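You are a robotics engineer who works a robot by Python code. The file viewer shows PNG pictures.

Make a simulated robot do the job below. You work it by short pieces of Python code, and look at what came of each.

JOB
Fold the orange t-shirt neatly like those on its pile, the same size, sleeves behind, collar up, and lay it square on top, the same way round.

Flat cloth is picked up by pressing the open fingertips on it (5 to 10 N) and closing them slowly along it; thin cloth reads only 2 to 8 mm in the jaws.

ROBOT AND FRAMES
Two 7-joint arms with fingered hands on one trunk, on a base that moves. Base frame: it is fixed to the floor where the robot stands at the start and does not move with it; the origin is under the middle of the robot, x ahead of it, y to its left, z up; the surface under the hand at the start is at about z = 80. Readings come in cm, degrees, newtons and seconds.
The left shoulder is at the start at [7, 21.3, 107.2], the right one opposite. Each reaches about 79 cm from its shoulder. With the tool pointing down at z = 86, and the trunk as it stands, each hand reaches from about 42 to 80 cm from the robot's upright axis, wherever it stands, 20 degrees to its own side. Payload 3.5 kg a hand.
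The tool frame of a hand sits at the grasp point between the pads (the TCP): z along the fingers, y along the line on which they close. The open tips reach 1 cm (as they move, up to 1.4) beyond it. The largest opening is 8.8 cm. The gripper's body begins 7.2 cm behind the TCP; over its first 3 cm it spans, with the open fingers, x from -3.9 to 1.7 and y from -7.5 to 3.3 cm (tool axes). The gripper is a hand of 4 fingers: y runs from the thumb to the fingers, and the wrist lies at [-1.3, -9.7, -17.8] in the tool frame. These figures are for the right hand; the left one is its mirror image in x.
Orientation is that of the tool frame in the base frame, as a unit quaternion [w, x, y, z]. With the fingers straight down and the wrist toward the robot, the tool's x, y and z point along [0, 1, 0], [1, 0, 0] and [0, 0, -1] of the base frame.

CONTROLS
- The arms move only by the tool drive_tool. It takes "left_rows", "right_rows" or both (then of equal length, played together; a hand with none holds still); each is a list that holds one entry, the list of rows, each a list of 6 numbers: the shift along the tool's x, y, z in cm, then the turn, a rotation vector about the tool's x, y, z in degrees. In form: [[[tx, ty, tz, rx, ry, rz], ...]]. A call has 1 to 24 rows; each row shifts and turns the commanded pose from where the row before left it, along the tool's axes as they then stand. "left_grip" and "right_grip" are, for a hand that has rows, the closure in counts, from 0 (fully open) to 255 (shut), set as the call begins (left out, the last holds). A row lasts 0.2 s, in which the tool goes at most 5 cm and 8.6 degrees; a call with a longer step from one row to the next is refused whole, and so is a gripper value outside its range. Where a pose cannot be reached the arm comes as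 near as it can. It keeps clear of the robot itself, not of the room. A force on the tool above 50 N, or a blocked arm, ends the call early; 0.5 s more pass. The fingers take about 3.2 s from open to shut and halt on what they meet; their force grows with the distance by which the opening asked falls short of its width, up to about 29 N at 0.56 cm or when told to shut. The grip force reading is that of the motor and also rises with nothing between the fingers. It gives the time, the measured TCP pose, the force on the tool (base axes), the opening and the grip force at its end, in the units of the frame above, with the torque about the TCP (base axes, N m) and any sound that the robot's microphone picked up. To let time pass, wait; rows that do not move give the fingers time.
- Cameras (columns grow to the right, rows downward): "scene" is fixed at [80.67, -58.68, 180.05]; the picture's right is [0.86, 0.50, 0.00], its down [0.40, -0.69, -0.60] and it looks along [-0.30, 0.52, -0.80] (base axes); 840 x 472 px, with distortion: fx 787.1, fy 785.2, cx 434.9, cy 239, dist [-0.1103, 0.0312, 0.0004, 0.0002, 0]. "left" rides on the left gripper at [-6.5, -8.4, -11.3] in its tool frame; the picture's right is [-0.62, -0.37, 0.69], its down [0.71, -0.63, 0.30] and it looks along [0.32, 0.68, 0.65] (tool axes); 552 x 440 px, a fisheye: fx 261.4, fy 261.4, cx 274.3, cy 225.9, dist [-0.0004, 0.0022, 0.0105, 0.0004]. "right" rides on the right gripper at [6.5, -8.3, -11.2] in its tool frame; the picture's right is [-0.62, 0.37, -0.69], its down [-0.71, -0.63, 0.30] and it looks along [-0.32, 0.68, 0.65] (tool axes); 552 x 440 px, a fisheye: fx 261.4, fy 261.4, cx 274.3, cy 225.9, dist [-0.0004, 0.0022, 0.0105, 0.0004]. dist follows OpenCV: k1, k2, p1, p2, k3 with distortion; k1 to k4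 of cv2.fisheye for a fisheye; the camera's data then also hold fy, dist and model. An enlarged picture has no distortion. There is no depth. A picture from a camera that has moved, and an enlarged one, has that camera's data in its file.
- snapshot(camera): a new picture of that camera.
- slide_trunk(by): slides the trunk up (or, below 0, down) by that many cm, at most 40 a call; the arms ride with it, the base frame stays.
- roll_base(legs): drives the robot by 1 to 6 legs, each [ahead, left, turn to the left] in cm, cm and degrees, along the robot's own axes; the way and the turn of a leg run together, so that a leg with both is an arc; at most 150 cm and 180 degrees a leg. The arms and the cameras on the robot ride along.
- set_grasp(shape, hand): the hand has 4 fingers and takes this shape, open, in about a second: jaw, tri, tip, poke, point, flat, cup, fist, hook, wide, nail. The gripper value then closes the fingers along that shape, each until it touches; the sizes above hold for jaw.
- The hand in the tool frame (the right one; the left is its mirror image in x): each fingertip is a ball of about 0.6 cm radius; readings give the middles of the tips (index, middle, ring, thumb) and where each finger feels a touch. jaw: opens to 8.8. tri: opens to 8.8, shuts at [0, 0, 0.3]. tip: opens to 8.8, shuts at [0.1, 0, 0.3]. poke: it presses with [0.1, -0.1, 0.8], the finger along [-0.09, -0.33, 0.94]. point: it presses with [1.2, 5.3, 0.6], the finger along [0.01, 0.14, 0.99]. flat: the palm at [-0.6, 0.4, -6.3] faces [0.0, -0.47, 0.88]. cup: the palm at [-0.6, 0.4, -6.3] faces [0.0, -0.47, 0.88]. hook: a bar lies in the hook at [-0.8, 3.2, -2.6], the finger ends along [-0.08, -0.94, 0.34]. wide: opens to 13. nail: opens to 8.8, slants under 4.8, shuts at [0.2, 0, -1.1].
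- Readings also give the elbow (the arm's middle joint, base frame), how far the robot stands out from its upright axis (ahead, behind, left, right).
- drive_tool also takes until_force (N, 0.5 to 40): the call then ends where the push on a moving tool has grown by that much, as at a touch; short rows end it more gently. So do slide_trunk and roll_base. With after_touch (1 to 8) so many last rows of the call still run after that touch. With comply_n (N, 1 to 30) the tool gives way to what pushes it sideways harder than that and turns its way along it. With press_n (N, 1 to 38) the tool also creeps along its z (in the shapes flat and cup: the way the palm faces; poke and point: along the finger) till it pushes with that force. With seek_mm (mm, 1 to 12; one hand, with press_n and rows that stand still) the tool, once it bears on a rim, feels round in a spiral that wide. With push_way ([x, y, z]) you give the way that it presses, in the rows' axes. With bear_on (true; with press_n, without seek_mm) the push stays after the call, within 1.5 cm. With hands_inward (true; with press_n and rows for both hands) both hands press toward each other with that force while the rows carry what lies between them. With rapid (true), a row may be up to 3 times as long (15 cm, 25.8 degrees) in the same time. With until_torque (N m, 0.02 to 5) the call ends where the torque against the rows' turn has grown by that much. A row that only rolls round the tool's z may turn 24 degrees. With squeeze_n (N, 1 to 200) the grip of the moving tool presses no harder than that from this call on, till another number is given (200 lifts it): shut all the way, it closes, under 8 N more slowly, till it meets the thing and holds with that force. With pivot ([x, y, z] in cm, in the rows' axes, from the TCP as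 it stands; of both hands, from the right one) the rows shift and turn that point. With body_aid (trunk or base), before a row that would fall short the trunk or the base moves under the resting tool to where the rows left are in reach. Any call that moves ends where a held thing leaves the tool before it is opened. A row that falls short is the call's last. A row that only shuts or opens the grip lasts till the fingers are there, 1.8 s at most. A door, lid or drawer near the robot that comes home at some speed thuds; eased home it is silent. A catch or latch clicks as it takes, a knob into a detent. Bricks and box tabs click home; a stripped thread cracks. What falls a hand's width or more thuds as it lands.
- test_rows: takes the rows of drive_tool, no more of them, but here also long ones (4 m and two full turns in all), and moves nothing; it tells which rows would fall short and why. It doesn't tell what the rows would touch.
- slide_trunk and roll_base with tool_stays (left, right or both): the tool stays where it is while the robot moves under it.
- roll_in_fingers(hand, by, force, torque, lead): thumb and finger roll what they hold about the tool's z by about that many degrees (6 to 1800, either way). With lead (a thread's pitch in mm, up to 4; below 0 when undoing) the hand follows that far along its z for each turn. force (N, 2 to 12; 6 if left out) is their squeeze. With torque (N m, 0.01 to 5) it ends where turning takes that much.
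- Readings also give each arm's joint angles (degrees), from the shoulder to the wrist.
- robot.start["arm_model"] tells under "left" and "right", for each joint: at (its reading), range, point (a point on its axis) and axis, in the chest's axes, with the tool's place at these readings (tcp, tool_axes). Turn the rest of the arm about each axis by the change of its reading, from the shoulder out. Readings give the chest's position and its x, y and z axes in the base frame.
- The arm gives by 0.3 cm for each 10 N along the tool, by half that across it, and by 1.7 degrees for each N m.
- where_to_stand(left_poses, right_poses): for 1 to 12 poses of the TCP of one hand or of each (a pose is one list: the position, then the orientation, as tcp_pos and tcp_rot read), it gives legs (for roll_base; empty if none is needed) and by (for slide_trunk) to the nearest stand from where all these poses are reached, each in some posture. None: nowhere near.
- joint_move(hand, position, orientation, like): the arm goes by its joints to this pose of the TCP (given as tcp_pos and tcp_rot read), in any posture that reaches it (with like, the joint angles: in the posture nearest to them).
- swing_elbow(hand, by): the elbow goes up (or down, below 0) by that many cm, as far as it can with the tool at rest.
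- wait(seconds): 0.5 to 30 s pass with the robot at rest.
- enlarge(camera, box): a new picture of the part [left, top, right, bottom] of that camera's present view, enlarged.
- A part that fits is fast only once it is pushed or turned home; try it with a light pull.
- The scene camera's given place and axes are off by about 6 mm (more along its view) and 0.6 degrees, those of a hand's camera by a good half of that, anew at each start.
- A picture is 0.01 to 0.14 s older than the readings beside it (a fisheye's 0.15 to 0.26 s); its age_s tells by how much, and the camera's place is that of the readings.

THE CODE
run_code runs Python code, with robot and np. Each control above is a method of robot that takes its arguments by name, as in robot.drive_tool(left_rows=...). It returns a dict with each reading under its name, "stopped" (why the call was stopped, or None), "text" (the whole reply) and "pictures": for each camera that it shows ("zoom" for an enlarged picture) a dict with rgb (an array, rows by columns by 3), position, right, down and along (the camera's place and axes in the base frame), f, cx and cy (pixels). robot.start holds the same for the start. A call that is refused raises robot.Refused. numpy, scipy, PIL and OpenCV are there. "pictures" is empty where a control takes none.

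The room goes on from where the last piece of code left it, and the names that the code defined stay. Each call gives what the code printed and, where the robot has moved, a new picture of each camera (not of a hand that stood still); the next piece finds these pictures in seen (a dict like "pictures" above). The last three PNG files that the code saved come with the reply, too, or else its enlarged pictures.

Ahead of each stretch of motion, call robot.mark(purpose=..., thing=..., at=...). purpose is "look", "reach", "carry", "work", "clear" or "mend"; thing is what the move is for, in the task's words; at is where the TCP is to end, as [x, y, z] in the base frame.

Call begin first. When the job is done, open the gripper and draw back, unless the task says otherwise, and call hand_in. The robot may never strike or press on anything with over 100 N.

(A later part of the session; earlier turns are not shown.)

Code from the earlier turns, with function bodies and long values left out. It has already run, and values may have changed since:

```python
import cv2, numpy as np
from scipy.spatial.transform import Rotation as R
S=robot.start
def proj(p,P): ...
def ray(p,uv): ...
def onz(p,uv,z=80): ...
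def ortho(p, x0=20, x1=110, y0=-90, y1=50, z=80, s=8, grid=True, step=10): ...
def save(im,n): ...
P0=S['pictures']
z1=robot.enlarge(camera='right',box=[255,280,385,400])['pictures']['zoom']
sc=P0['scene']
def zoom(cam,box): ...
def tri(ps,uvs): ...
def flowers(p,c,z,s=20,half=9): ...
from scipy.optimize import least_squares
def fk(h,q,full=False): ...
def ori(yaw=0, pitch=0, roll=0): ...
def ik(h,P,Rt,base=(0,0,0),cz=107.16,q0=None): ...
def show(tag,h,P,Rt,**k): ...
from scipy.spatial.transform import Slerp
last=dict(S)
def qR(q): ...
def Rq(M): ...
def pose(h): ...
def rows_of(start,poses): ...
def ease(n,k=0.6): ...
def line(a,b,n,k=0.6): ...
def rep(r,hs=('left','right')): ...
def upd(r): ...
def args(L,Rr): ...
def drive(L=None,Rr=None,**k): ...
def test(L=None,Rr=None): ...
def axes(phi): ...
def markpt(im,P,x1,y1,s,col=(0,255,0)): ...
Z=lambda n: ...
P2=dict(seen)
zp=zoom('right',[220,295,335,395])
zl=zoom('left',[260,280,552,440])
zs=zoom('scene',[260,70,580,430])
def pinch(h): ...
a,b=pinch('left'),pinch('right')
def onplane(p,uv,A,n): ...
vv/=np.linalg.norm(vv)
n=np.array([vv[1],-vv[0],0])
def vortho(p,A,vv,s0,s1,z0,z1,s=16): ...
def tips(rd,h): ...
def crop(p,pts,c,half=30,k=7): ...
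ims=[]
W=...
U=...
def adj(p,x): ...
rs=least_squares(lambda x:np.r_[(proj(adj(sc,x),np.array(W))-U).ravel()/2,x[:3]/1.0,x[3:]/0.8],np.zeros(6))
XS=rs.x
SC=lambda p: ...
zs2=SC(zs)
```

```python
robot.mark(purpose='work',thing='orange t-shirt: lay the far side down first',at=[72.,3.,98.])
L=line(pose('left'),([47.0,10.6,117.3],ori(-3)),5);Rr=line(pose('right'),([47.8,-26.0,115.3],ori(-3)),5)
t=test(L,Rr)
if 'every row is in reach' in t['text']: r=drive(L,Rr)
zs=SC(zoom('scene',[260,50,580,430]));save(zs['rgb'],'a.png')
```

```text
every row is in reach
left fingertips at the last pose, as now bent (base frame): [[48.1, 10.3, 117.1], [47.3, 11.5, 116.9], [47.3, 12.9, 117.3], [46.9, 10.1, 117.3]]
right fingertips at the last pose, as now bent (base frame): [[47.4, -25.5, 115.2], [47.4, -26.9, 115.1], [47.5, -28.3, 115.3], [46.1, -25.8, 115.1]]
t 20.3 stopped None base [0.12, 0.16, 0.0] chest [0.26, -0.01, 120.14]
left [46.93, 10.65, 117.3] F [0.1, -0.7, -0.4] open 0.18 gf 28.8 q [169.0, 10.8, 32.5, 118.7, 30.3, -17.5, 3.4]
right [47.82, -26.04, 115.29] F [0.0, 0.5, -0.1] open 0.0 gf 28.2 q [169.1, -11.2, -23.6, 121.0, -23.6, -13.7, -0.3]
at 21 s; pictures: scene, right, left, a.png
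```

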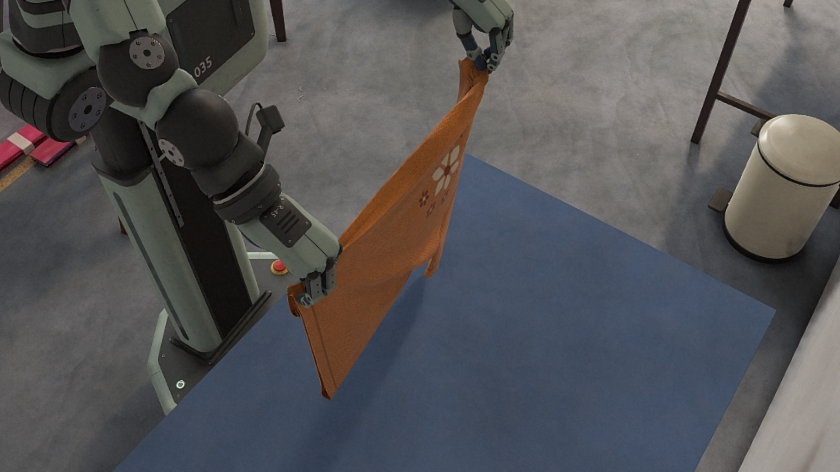

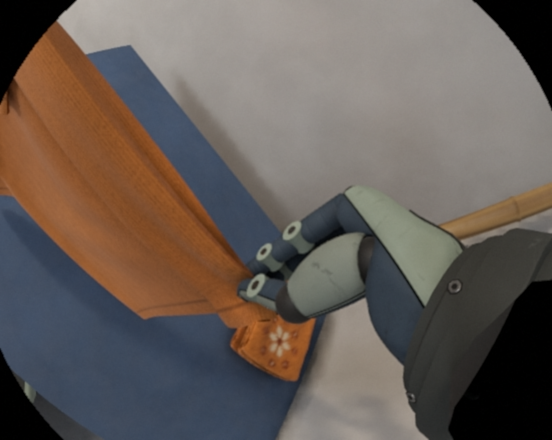

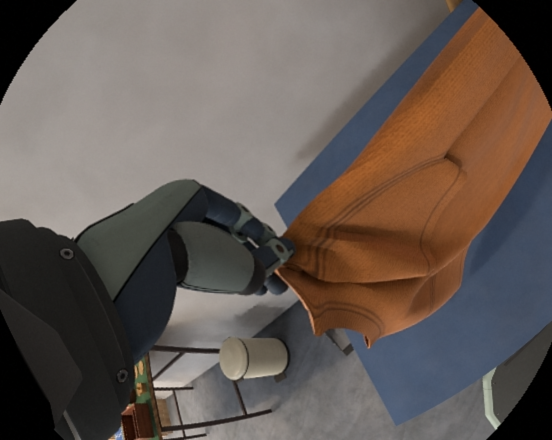

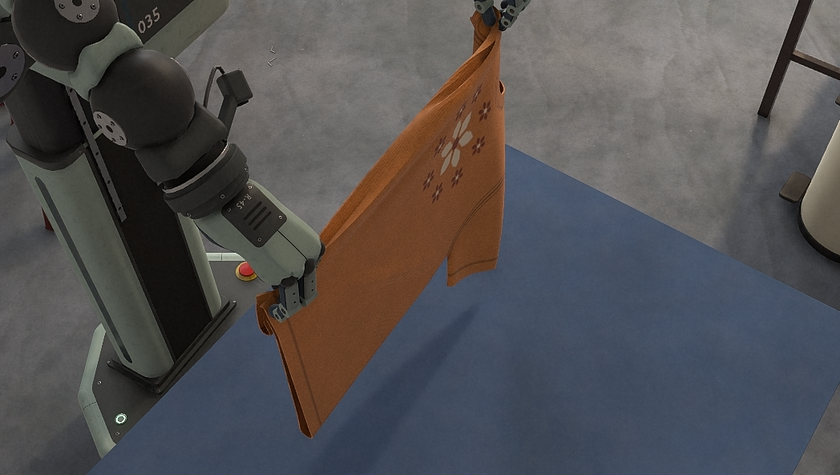

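```python
print(r['text'])
s=robot.snapshot(camera='scene');print(s['text'])
save(zoom('left',[220,190,340,310])['rgb'],'a.png');save(zoom('scene',[430,10,540,120])['rgb'],'b.png');save(s['pictures']['scene']['rgb'],'c.png')
```

```text
time: 20.3
left_tcp_pos: [46.93, 10.65, 117.3]
left_tcp_rot: [0.0, 0.725, 0.688, 0.001]
left_wrist_force: [0.1, -0.7, -0.4]
left_moment: [0.01, 0.01, 0.0]
left_opening: 0.18
left_gripper_force: 28.8
left_shape: jaw
left_fingertips: [[-0.31, 1.16, 0.19], [0.87, 0.36, 0.41], [2.31, 0.29, 0.01], [-0.54, 0.01, -0.04]]
left_joint angles: [169.0, 10.8, 32.5, 118.7, 30.3, -17.5, 3.4]
left_elbow: [15.0, 25.29, 148.4]
right_tcp_pos: [47.82, -26.04, 115.29]
right_tcp_rot: [0.001, 0.725, 0.689, 0.0]
right_wrist_force: [0.0, 0.5, -0.1]
right_moment: [0.02, 0.0, 0.0]
right_opening: 0.0
right_gripper_force: 28.2
right_shape: jaw
right_fingertips: [[0.56, -0.4, 0.1], [-0.95, -0.26, 0.23], [-2.3, -0.18, -0.07], [0.13, -1.61, 0.21]]
right_joint angles: [169.1, -11.2, -23.6, 121.0, -23.6, -13.7, -0.3]
right_elbow: [15.1, -16.69, 148.32]
left joints allow a turn about the tool's z of: [230.0, -70.0]
right joints allow a turn about the tool's z of: [10.0, -110.0]
trunk travel left (down, up): [-76.5, 7.5]
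robot x, y, heading: [0.12, 0.16, 0.0]
stands out: [52.0, 26.0, 32.0, 31.0]
chest position: [0.26, -0.01, 120.14]
chest axes: [[1.0, 0.0, -0.0022], [0.0, 1.0, 0.0], [0.0022, 0.0, 1.0]]
taken
at 22 s; pictures: a.png, b.png, c.png
```

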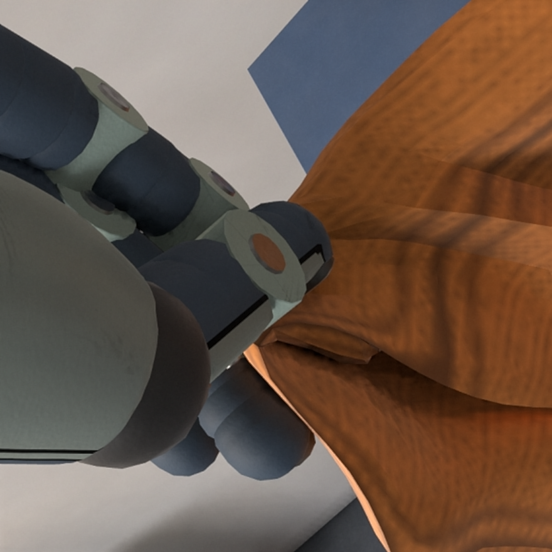

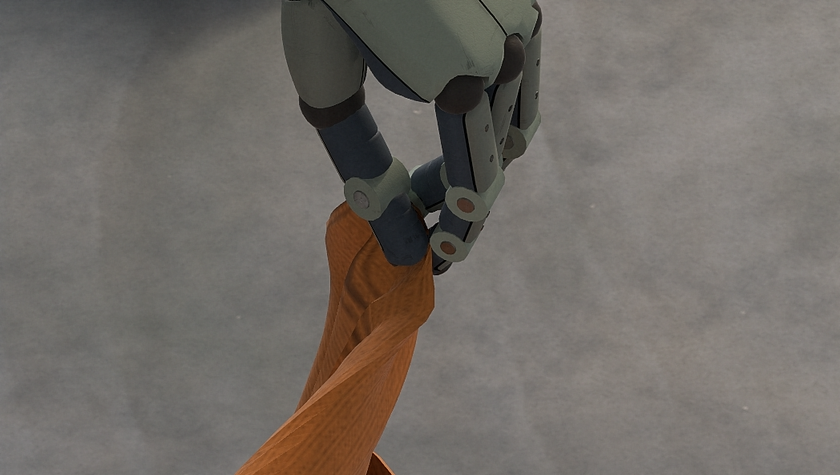

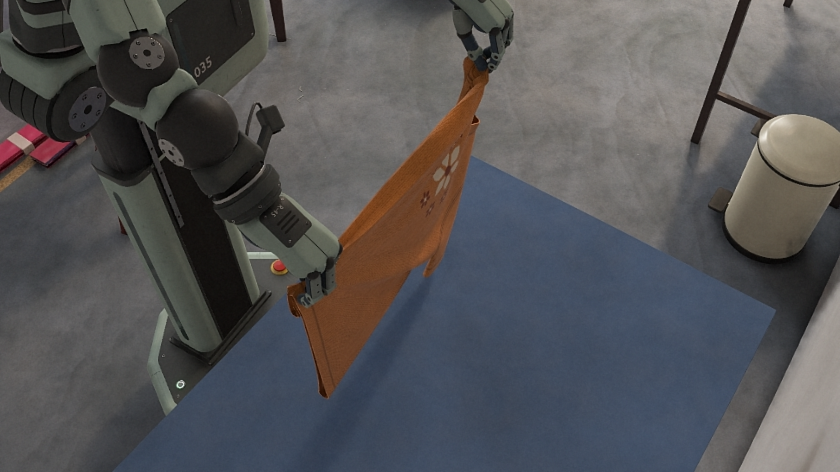

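```python
u,v=axes(72);M1=np.array([47.5,-8.5,0.]);HS=18.3
def tgt(d,z,pt,dzl=0):
    return (M1+d*u+HS*v+[0,0,z+dzl],ori(-18,pt)),(M1+(d+0.9)*u-HS*v+[0,0,z],ori(-14,pt))
tl,tr=tgt(23.5,97.8,20)
n=18
L=line(pose('left'),tl,n,0.5);Rr=line(pose('right'),tr,n,0.5)
for path,h in ((L,'left'),(Rr,'right')):
    z0=pose(h)[0][2];z1_=path[-1][0][2]
    for (P,M),t in zip(path,ease(n,0.5)): P[2]=z0+(z1_-z0)*(t+0.4*t*(1-t))
# keep the span between the hands constant
for (Pl,_),(Pr,_) in zip(L,Rr):
    d=Pl-Pr;e=(36.6-np.linalg.norm(d))/2*d/np.linalg.norm(d);Pl+=e;Pr-=e
t=test(L,Rr)
if 'every row is in reach' in t['text']:
    r=drive(L,Rr,squeeze_n=14);print(r['left_fingertips'],r['right_fingertips'])
```

```text
every row is in reach
left fingertips at the last pose, as now bent (base frame): [[76.9, 1.1, 98.1], [74.9, 2.6, 97.8], [76.5, 3.7, 97.9], [76.0, 0.5, 98.5]]
right fingertips at the last pose, as now bent (base frame): [[64.7, -32.9, 97.6], [64.5, -34.3, 97.5], [64.3, -35.7, 97.8], [63.6, -33.1, 97.1]]
t 26.6 stopped None base [0.12, 0.16, 0.0] chest [0.49, -0.08, 120.16]
left [75.62, 1.46, 97.86] F [-0.1, -0.3, 0.0] open 0.09 gf 14.4 q [102.8, -6.6, 22.9, 45.7, 6.0, -0.5, -21.2]
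right [64.9, -33.62, 97.85] F [0.6, -0.5, -1.2] open 0.0 gf 14.2 q [123.7, -0.7, -19.6, 93.9, -6.6, 25.8, 12.7]
[[-0.31, 1.48, 0.23], [0.76, -0.51, -0.03], [2.31, 0.29, 0.01], [-1.01, 0.86, -0.22]] [[0.5, -0.31, 0.29], [-0.96, -0.24, 0.43], [-2.3, -0.18, -0.07], [0.14, -1.62, 0.32]]
at 27 s; pictures: scene, right, left
```

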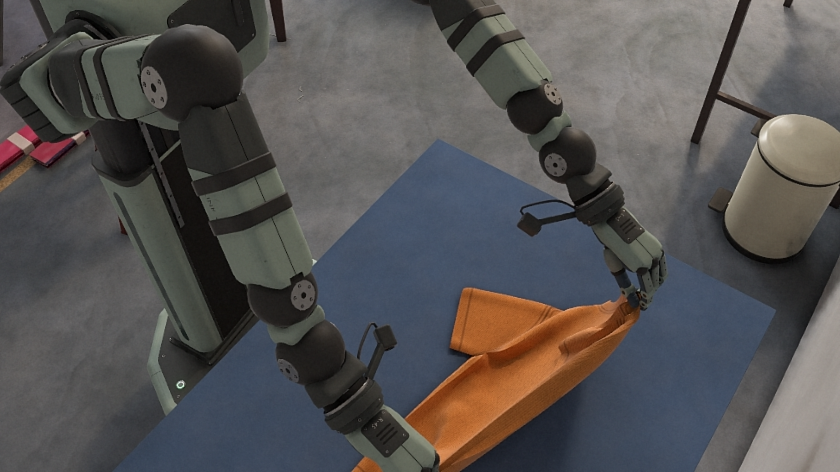

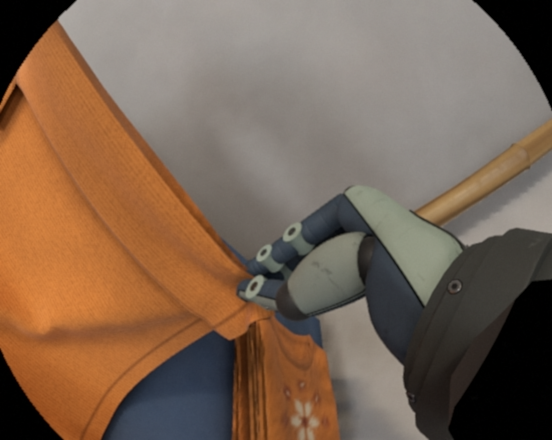

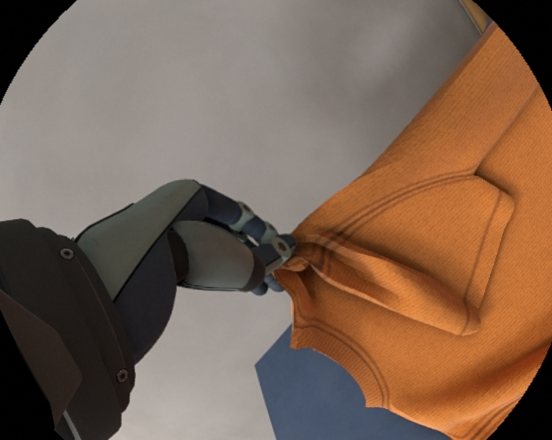

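```python
P3=dict(seen)
zs=SC(zoom('scene',[340,250,680,472]));zp3=zoom('right',[210,300,370,440]);zr=zoom('right',[0,290,220,440])
save(zs['rgb'],'a.png')
save(np.hstack([ortho(zs,40,85,-35,15,80.5,12,step=5),ortho(P3['right'],40,85,-35,15,80.5,12,step=5)]),'b.png')
save(np.hstack([cv2.resize(zp3['rgb'],(640,640)),ortho(zp3,45,85,-75,-40,84.5,16,step=5)]),'c.png')
```

```text
at 27 s; pictures: a.png, b.png, c.png
```

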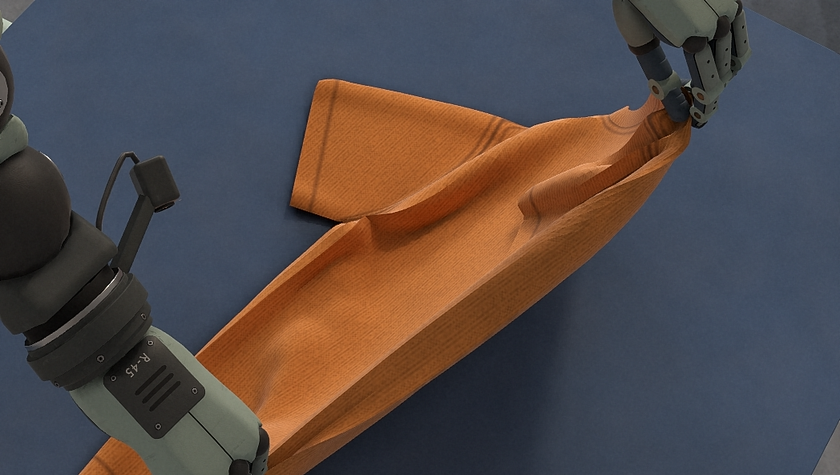

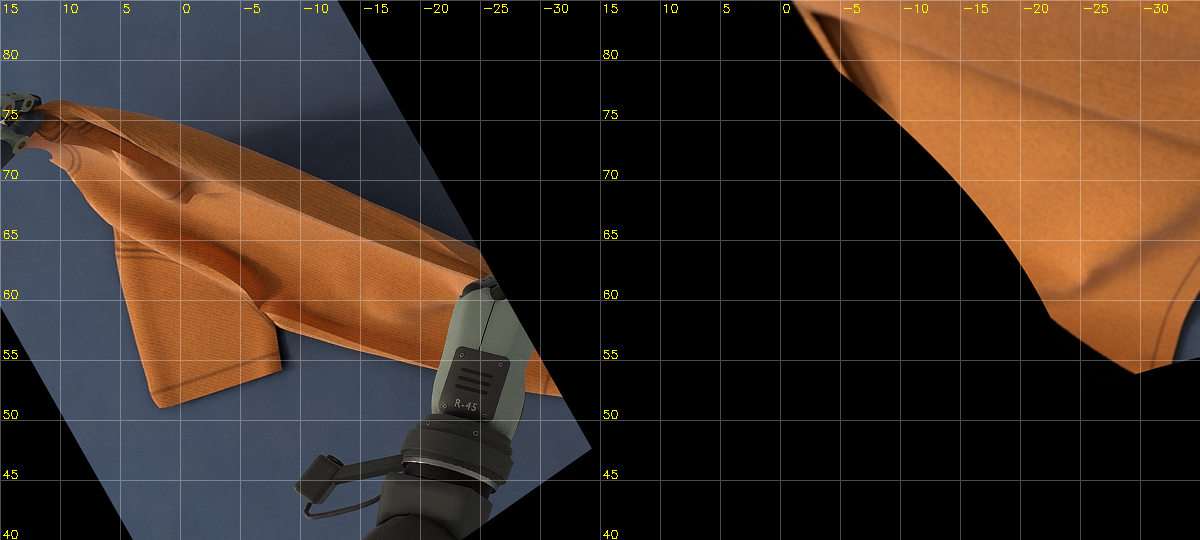

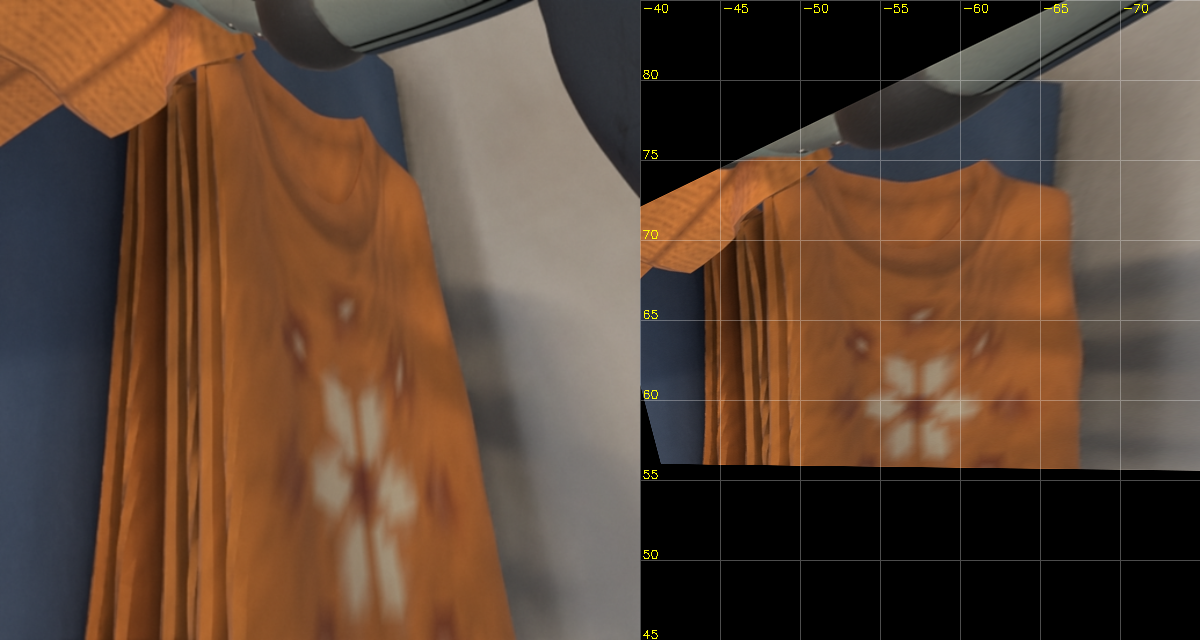

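```python
from scipy.interpolate import PchipInterpolator
robot.mark(purpose='work',thing='orange t-shirt: fold the body back over its side',at=[52.,9.,83.])
def poff(h):
    t=np.array(last[h+'_fingertips']);return (t[0]+t[3])/2 if h=='left' else (t[0]+t[1])/4+t[3]/2
def spath(h,wps,oris,n,k=0.5):
    P,M=pose(h);o=poff(h);W=np.array([P+M@o]+list(wps));s=np.r_[0,np.cumsum(np.linalg.norm(np.diff(W,axis=0),axis=1))];s/=s[-1]
    f=PchipInterpolator(s,W);sl=Slerp([0,1],R.from_matrix([M,oris]))
    out=[]
    for t in ease(n,k):
        t=min(t,1);Mt=sl(t).as_matrix();out.append((f(t)-Mt@o,Mt))
    return out
def duv(P): return np.array([(P-M1)@u,(P-M1)@v,P[2]])
print([duv(pose(h)[0]+pose(h)[1]@poff(h)) for h in('left','right')])
Q=lambda d,s,z:M1+d*u+s*v+[0,0,z]
L=spath('left',[Q(17,17.9,97.0),Q(8.5,17.8,90.8),Q(2.2,17.8,85.3),Q(0.2,17.8,83.3)],ori(-15,25),20)
Rr=spath('right',[Q(19,-18.2,97.0),Q(11,-18.2,90.8),Q(4.8,-18.2,85.3),Q(2.8,-18.2,83.3)],ori(-12,25),20)
t=test(L,Rr)
if 'every row is in reach' in t['text']:
    r=drive(L,Rr);print(r['left_fingertips'],r['right_fingertips'])
    zs=SC(zoom('scene',[290,200,640,472]));save(zs['rgb'],'a.png');save(ortho(zs,35,75,-35,15,81,20,step=5),'b.png')
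```

```text
[array([24.76, 17.5 , 98.26]), array([ 23.54, -18.62,  97.21])]
every row is in reach
left fingertips at the last pose, as now bent (base frame): [[53.6, 8.7, 83.1], [52.0, 10.3, 82.6], [53.0, 11.5, 82.9], [52.6, 8.2, 83.4]]
right fingertips at the last pose, as now bent (base frame): [[45.3, -26.1, 83.7], [45.1, -27.5, 83.5], [44.8, -28.9, 83.9], [44.1, -26.3, 83.0]]
t 32.0 stopped None base [0.12, 0.16, 0.0] chest [0.42, -0.07, 120.17]
left [52.21, 9.35, 82.8] F [-0.2, -0.4, 0.2] open 0.09 gf 13.9 q [102.3, 0.0, 7.9, 107.6, -18.1, 64.3, -29.5]
right [45.29, -26.65, 83.97] F [0.7, -1.1, -0.9] open 0.0 gf 14.0 q [102.2, 17.9, 12.4, 123.6, 35.8, 82.3, 20.4]
[[-0.31, 1.48, 0.23], [0.76, -0.51, -0.03], [2.31, 0.29, 0.01], [-1.01, 0.86, -0.22]] [[0.5, -0.31, 0.29], [-0.96, -0.24, 0.43], [-2.3, -0.18, -0.07], [0.14, -1.62, 0.32]]
at 32 s; pictures: scene, right, left, a.png, b.png
```

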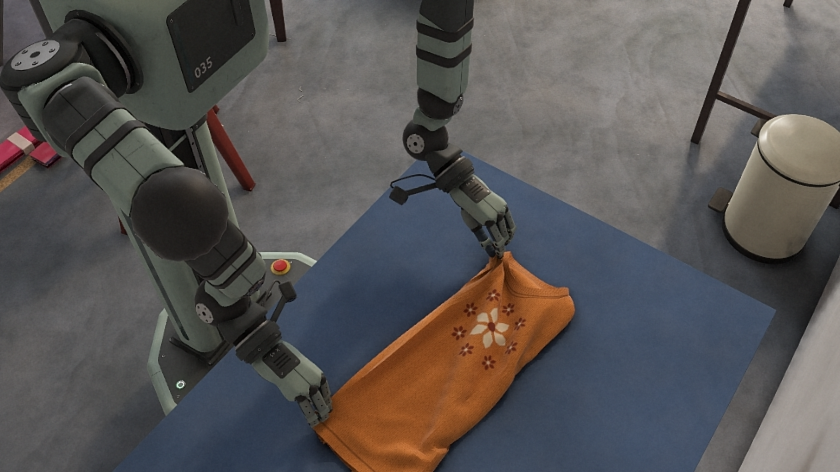

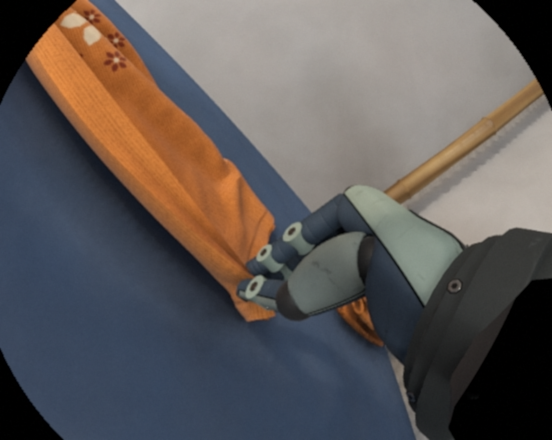

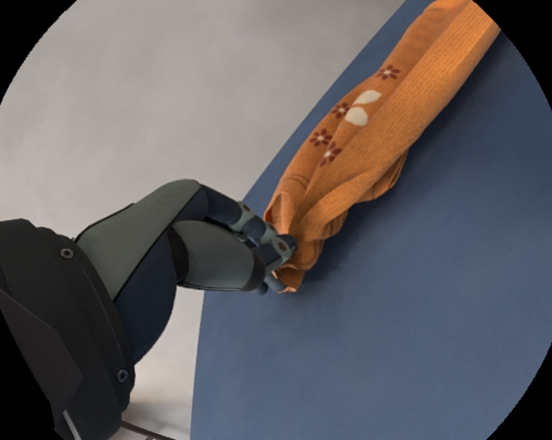

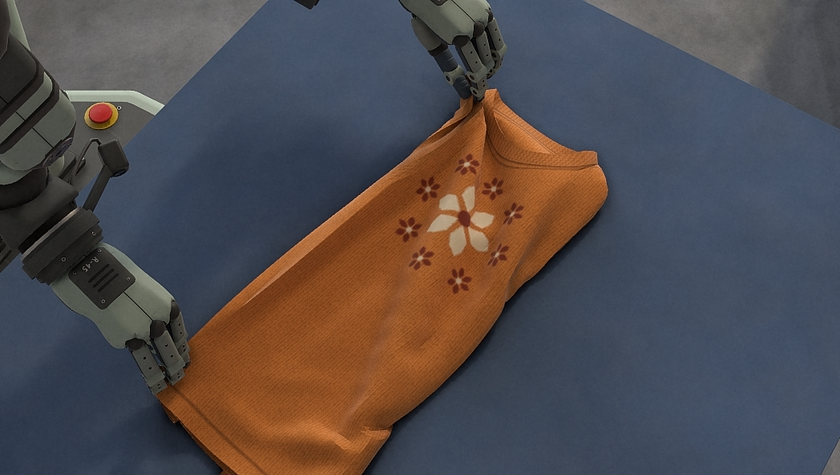

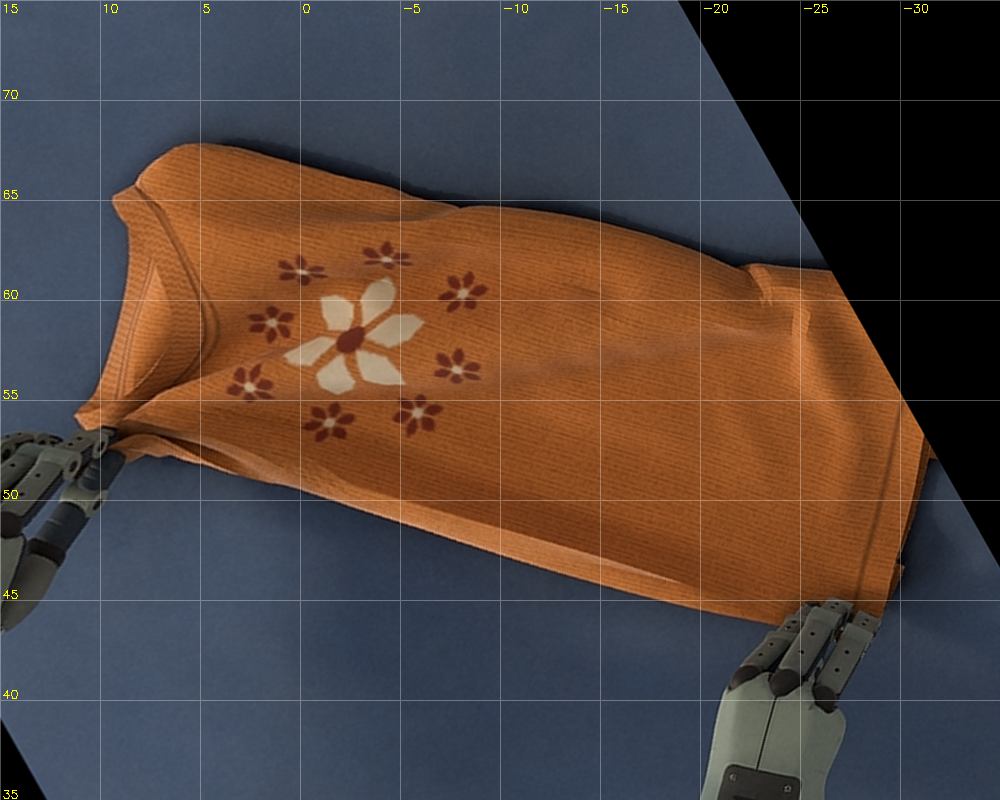

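```python
P4=dict(seen)
zl=zoom('left',[245,40,450,310]);zr=zoom('right',[20,0,310,330]);zs4=SC(zoom('scene',[430,230,590,390]))
save(zl['rgb'],'a.png');save(zr['rgb'],'b.png');save(zs4['rgb'],'c.png')
s=SC(P4['scene'])
for nm,a_,b_ in (('f1',[470,309],[331,154]),('f2',[493,296],[321,138]),('f3',[458,333],[389,73])):
    print(nm,tri([s,P4['left']],[a_,b_]))
```

```text
f1 (array([54.83, -0.32, 82.9 ]), [2.033271142509355, 2.0332711425093564])
f2 (array([56.65,  0.47, 84.55]), [0.20664736022918098, 0.2066473602291842])
f3 (array([55.09, -7.14, 83.74]), [0.2896496740781067, 0.28964967407810466])
at 32 s; pictures: a.png, b.png, c.png
```

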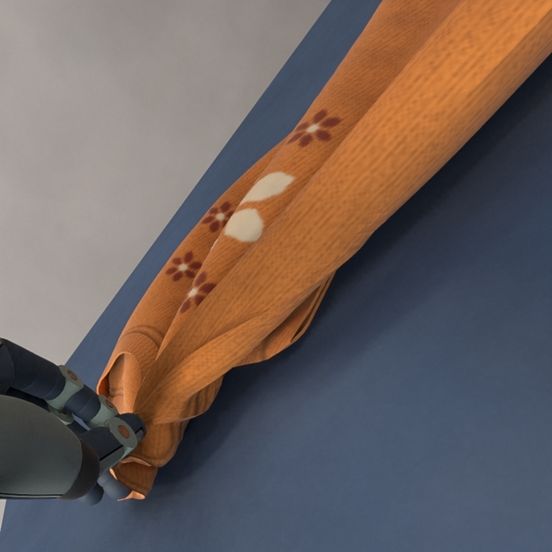

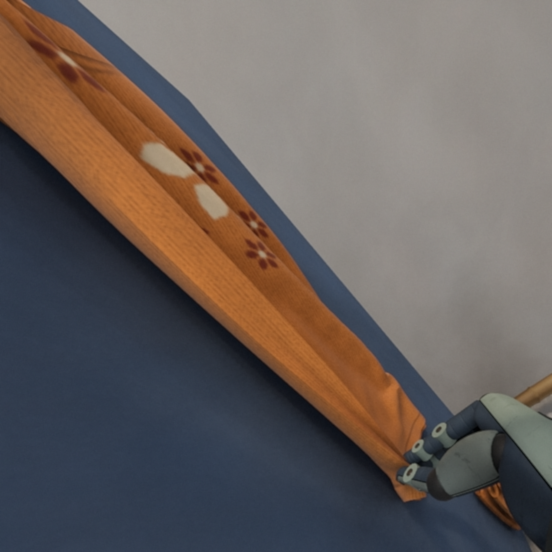

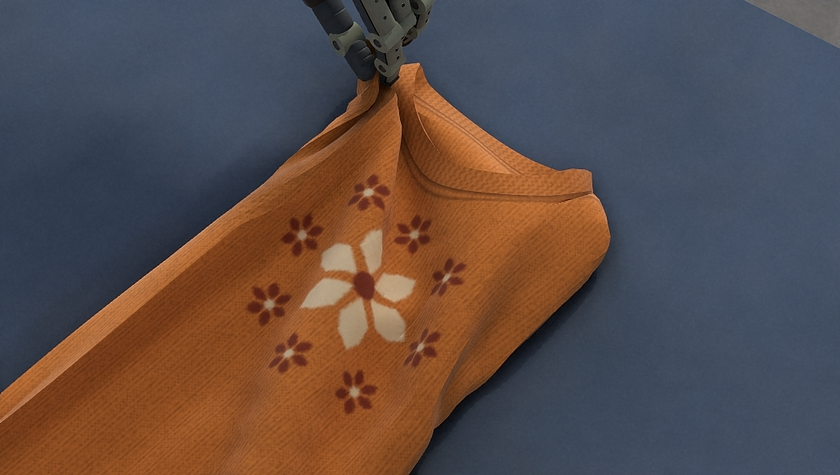

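```python
L=spath('left',[Q(-1.0,18.0,82.9),Q(-2.3,18.1,82.4)],ori(-15,25),6)
Rr=spath('right',[Q(2.2,-18.3,82.5),Q(1.6,-18.3,81.8)],ori(-12,25),6)
t=test(L,Rr)
if 'every row is in reach' in t['text']:
    r=drive(L,Rr)
    zs=SC(zoom('scene',[280,200,630,472]));save(zs['rgb'],'a.png');save(ortho(zs,35,75,-35,15,81.5,20,step=5),'b.png')
```

```text
every row is in reach
left fingertips at the last pose, as now bent (base frame): [[51.4, 9.7, 82.3], [49.8, 11.3, 81.7], [50.9, 12.5, 82.0], [50.4, 9.2, 82.6]]
right fingertips at the last pose, as now bent (base frame): [[44.0, -26.0, 82.2], [43.9, -27.4, 82.0], [43.5, -28.7, 82.5], [42.8, -26.1, 81.5]]
t 33.9 stopped None base [0.12, 0.16, 0.0] chest [0.42, -0.04, 120.17]
left [50.11, 10.36, 81.94] F [0.1, -1.0, 0.4] open 0.09 gf 14.0 q [100.9, -3.8, 1.7, 110.1, -25.6, 68.8, -30.1]
right [44.1, -26.42, 82.52] F [0.8, -0.2, -0.9] open 0.0 gf 14.5 q [97.8, 21.8, 16.1, 122.8, 36.3, 85.8, 16.1]
at 34 s; pictures: scene, right, left, a.png, b.png
```

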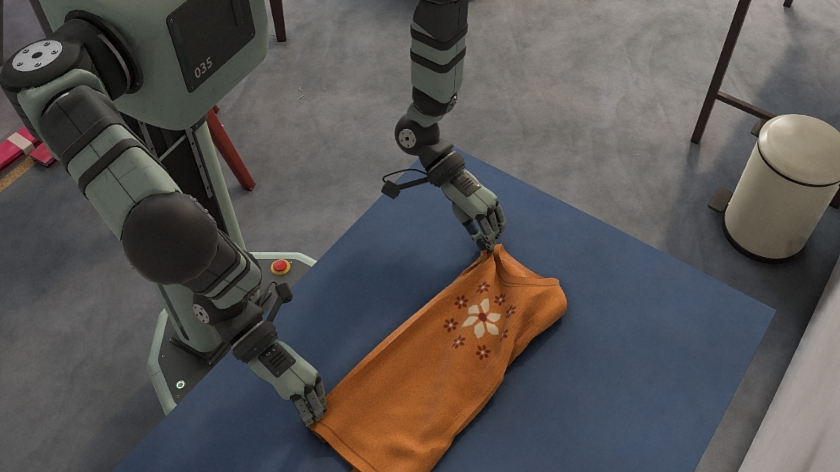

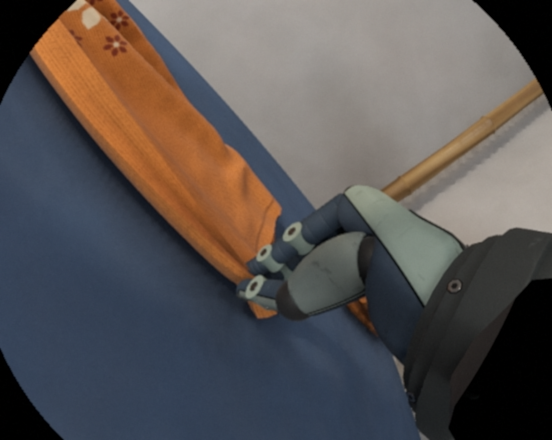

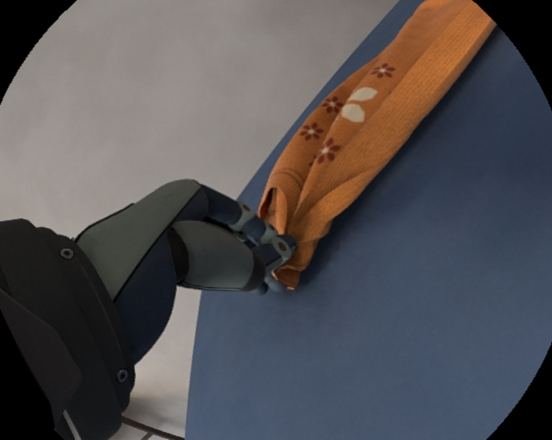

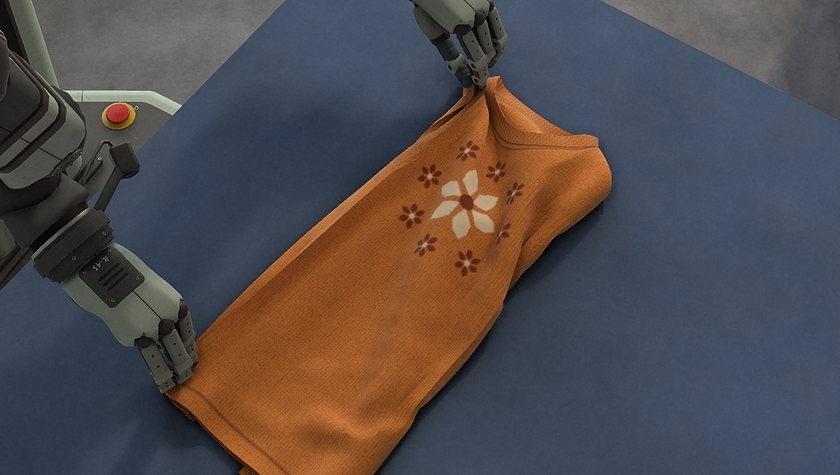

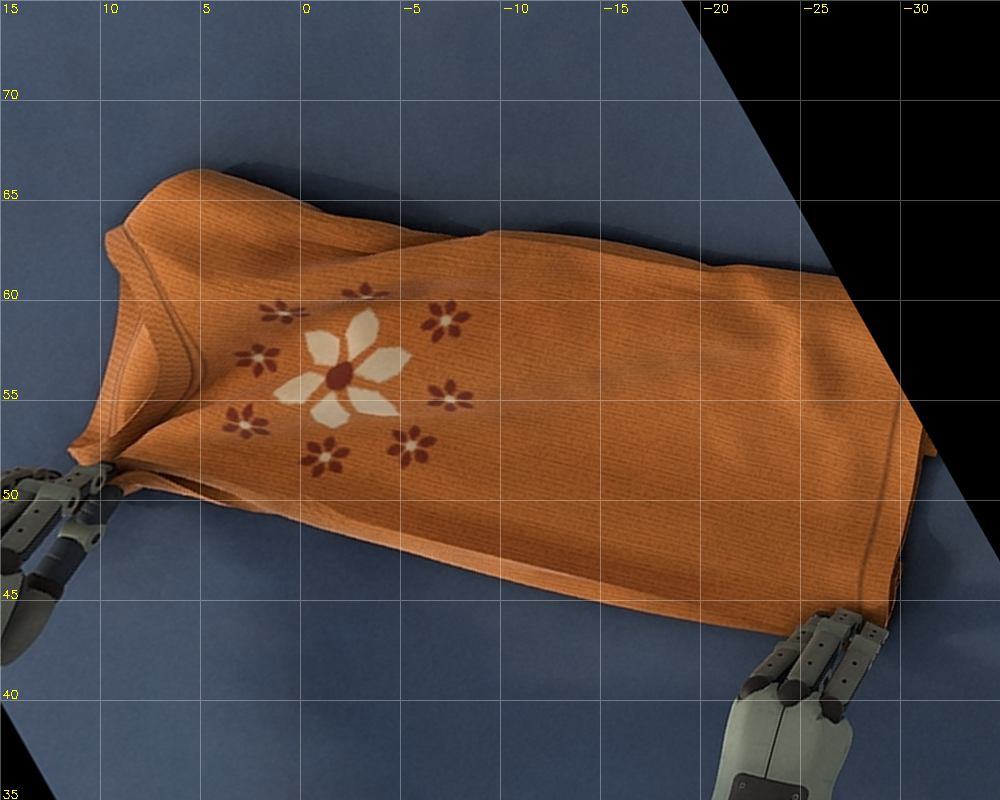

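```python
robot.mark(purpose='clear',thing='orange t-shirt',at=[50.,10.,93.])
pl,pr=pose('left'),pose('right')
L=[pl]*4+line(pl,(pl[0]+[-0.3,0,1.0],pl[1]),3);Rr=[pr]*4+line(pr,(pr[0]+[-0.3,0,1.0],pr[1]),3)
r=drive(L,Rr,left_grip=175,right_grip=175);print(r['left_fingertips'],r['right_fingertips'])
```

```text
t 36.6 stopped None base [0.12, 0.16, 0.0] chest [0.4, -0.07, 120.17]
left [49.77, 10.37, 82.87] F [0.1, 0.1, 0.2] open 2.79 gf 0.1 q [102.5, -5.7, -0.6, 112.2, -28.8, 69.5, -30.1]
right [43.81, -26.55, 83.51] F [0.4, -1.1, -1.0] open 2.79 gf 0.2 q [99.5, 23.4, 16.4, 125.0, 36.8, 86.2, 15.0]
[[-0.49, 1.99, 0.43], [0.99, 2.06, 0.31], [2.26, 1.98, 0.04], [0.0, -2.05, 0.29]] [[0.51, 2.01, 0.32], [-0.87, 1.96, 0.45], [-2.27, 2.0, 0.0], [0.01, -2.13, 0.23]]
at 37 s; pictures: scene, right, left
```

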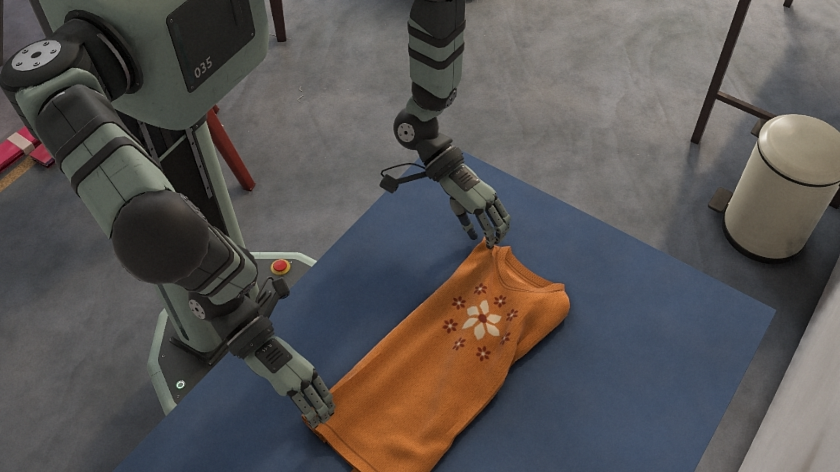

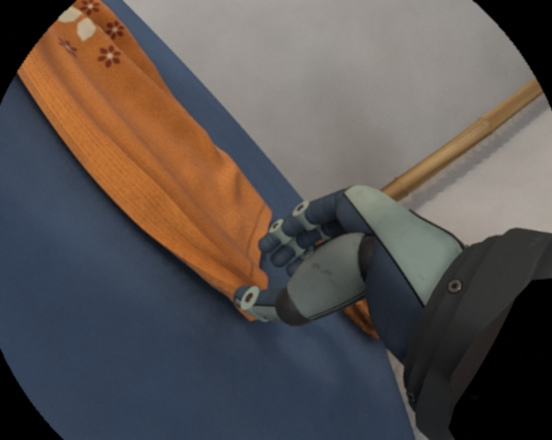

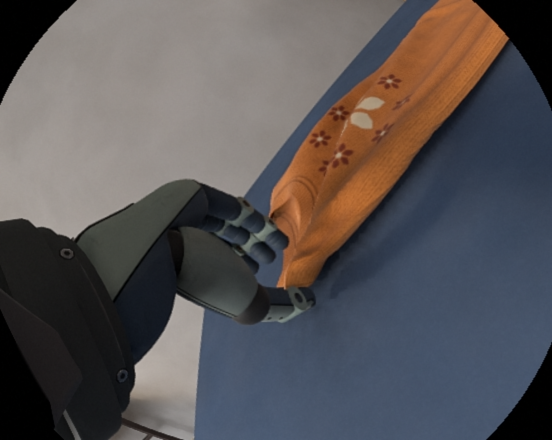

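```python
L=line(pose('left'),([49,8,95],ori(0,5)),7);Rr=line(pose('right'),([46,-28,95],ori(0,5)),7)
t=test(L,Rr)
if 'every row is in reach' in t['text']:
    r=drive(L,Rr,left_grip=110,right_grip=110)
    zs=SC(zoom('scene',[280,200,630,472]));save(zs['rgb'],'a.png');save(ortho(zs,35,75,-35,15,81.5,20,step=5),'b.png')
```

```text
every row is in reach
left fingertips at the last pose, as now bent (base frame): [[50.9, 7.5, 94.8], [50.9, 8.9, 94.9], [50.9, 10.3, 95.2], [46.8, 8.0, 94.5]]
right fingertips at the last pose, as now bent (base frame): [[48.0, -27.4, 94.9], [48.0, -28.8, 94.8], [48.0, -30.2, 95.2], [43.9, -27.9, 94.6]]
t 40.0 stopped None base [0.12, 0.16, 0.0] chest [0.41, -0.06, 120.26]
left [48.96, 8.03, 95.03] F [-0.1, -0.1, 0.1] open 5.04 gf 0.2 q [114.5, 16.5, 56.2, 119.0, 63.1, 33.4, 9.7]
right [45.91, -27.95, 94.95] F [-0.2, 0.1, -0.3] open 4.83 gf 0.0 q [134.0, -3.4, -27.8, 130.8, -34.0, 33.8, -18.0]
at 40 s; pictures: scene, right, left, a.png, b.png
```

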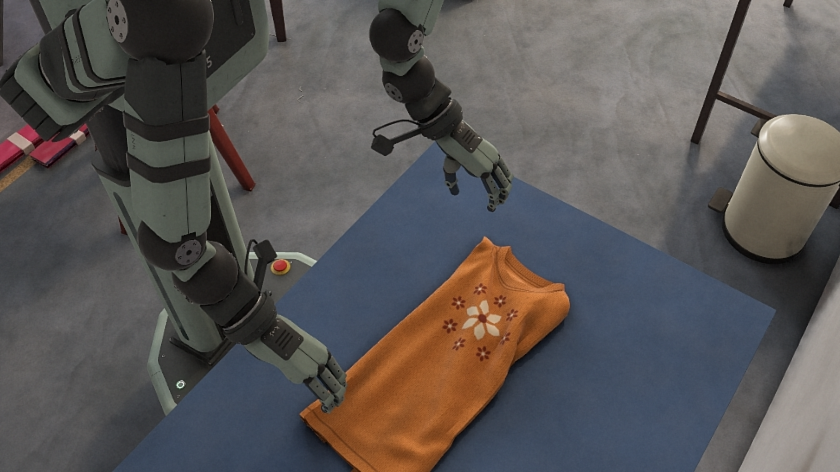

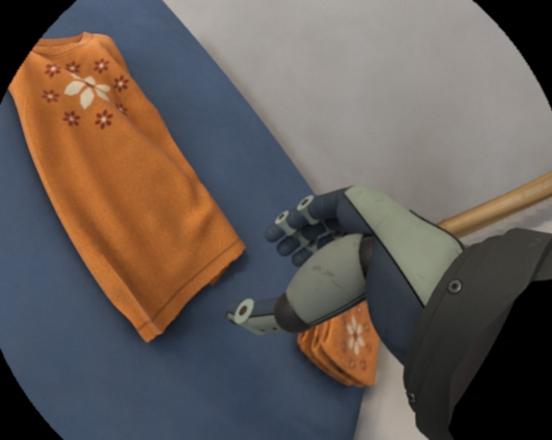

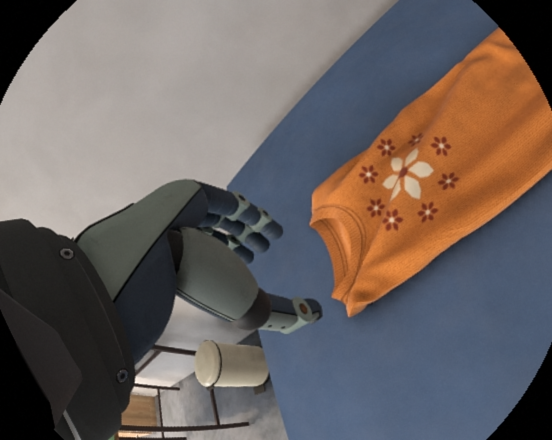

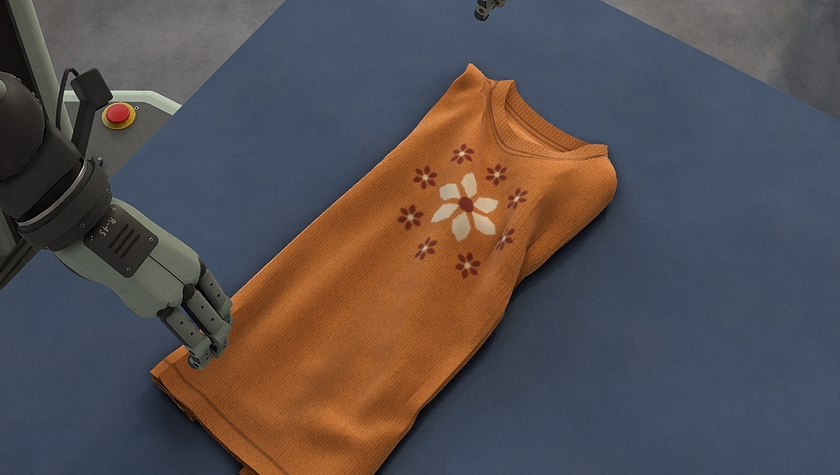

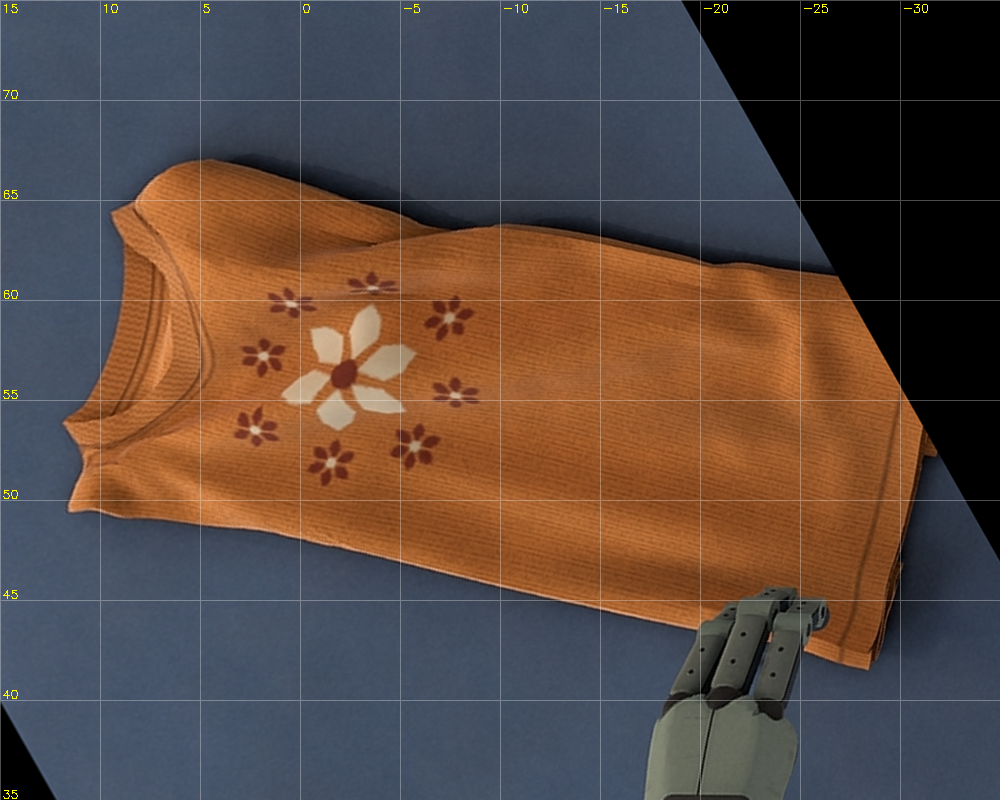

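```python
P5=dict(seen);zs5=zs
zl=zoom('left',[290,90,500,330]);zr=zoom('right',[0,20,260,350])
save(zl['rgb'],'a.png');save(zr['rgb'],'b.png')
save(np.vstack([ortho(zl,38,70,-35,15,81.5,18,step=5),ortho(P5['right'],38,70,-35,15,81.5,18,step=5)]),'c.png')
```

```text
at 40 s; pictures: a.png, b.png, c.png
```

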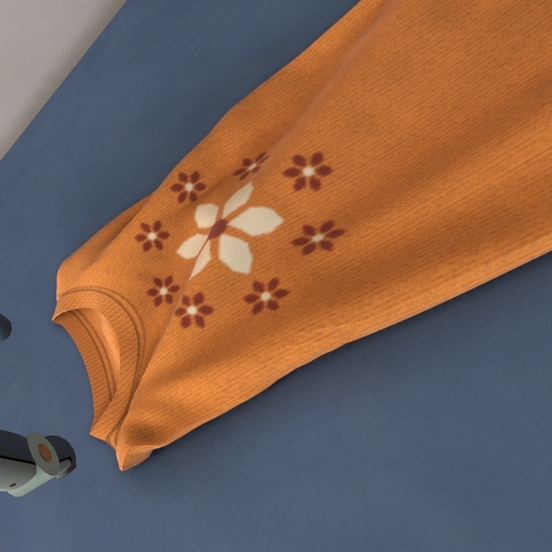

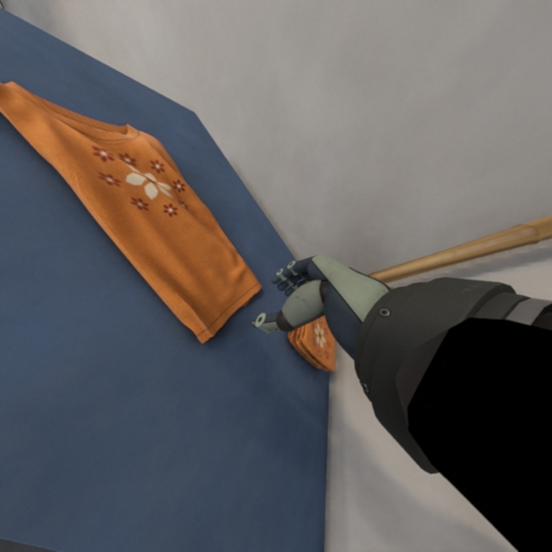

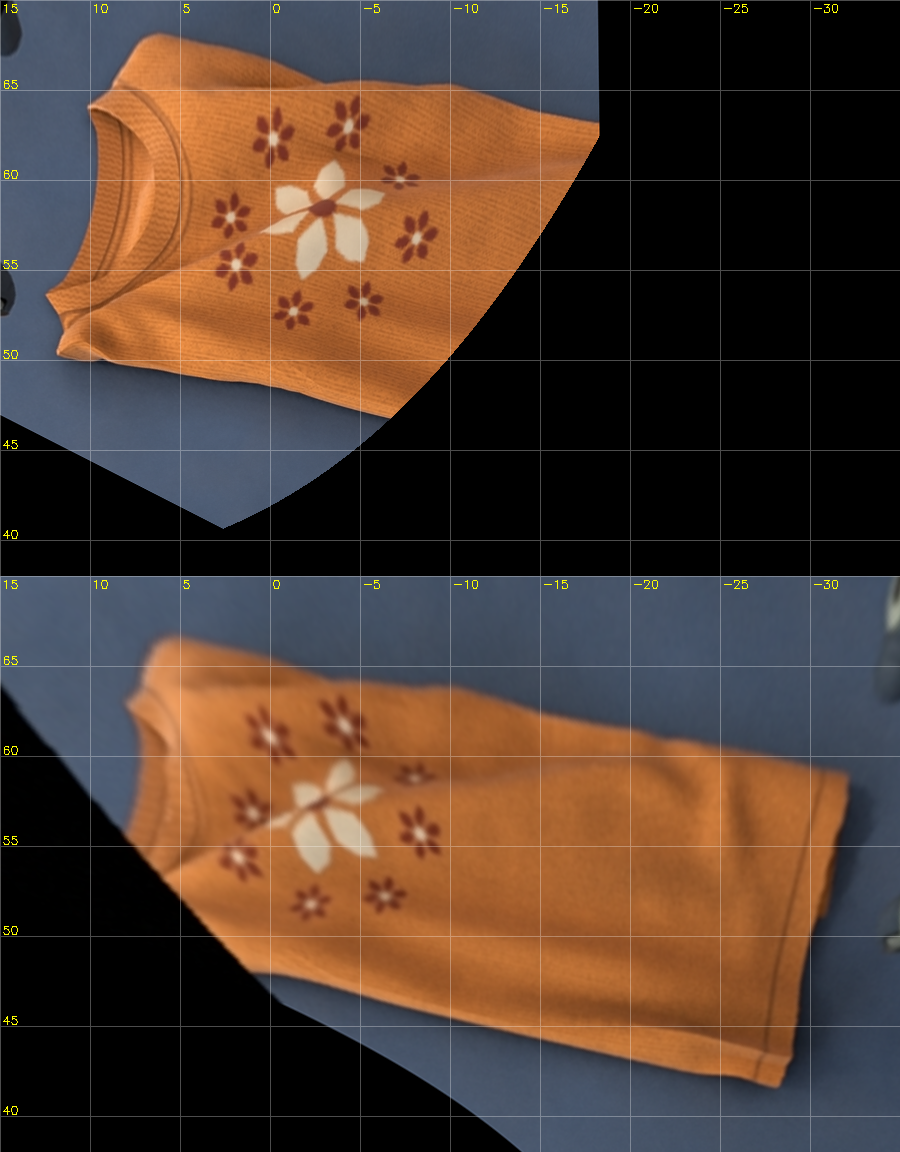

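```python
A=[(461,154),(496,175),(517,198),(505,238),(468,264),(426,246),(409,217),(425,177),(466,205),(471,64),(511,80),(606,145)]
B=[(193,310),(163,291),(152,236),(188,186),(251,166),(308,171),(317,237),(265,295),(217,230),(122,470),(90,433),(53,319)]
for a_,b_ in zip(A,B):
    X,e=tri([zs5,zl],[a_,b_]);print(X,np.round(e,2))
print('hem near',tri([zs5,P5['right']],[(150,372),(147,343)]))
save(zoom('right',[120,215,270,355])['rgb'],'a.png');save(zoom('scene',[285,385,385,472])['rgb'],'b.png');save(zoom('scene',[460,225,600,400])['rgb'],'c.png')
```

```text
[54.02  1.55 82.97] [0.3 0.3]
[57.4   1.89 81.81] [0.35 0.35]
[60.31 -0.28 83.29] [0.26 0.26]
[61.17 -4.19 83.15] [0.29 0.29]
[59.42 -7.28 81.97] [0.34 0.34]
[55.7  -7.89 82.61] [0.3 0.3]
[52.9  -5.49 81.57] [0.42 0.42]
[52.2  -1.53 82.  ] [0.35 0.35]
[56.86 -2.86 83.06] [0.34 0.34]
[49.88 11.26 82.16] [0.2 0.2]
[53.67 12.23 81.19] [0.28 0.28]
[64.27  9.93 81.07] [0.2 0.2]
hem near (array([ 41.55, -28.39,  81.35]), [0.03610367216475954, 0.0361036721647755])
at 40 s; pictures: a.png, b.png, c.png
```

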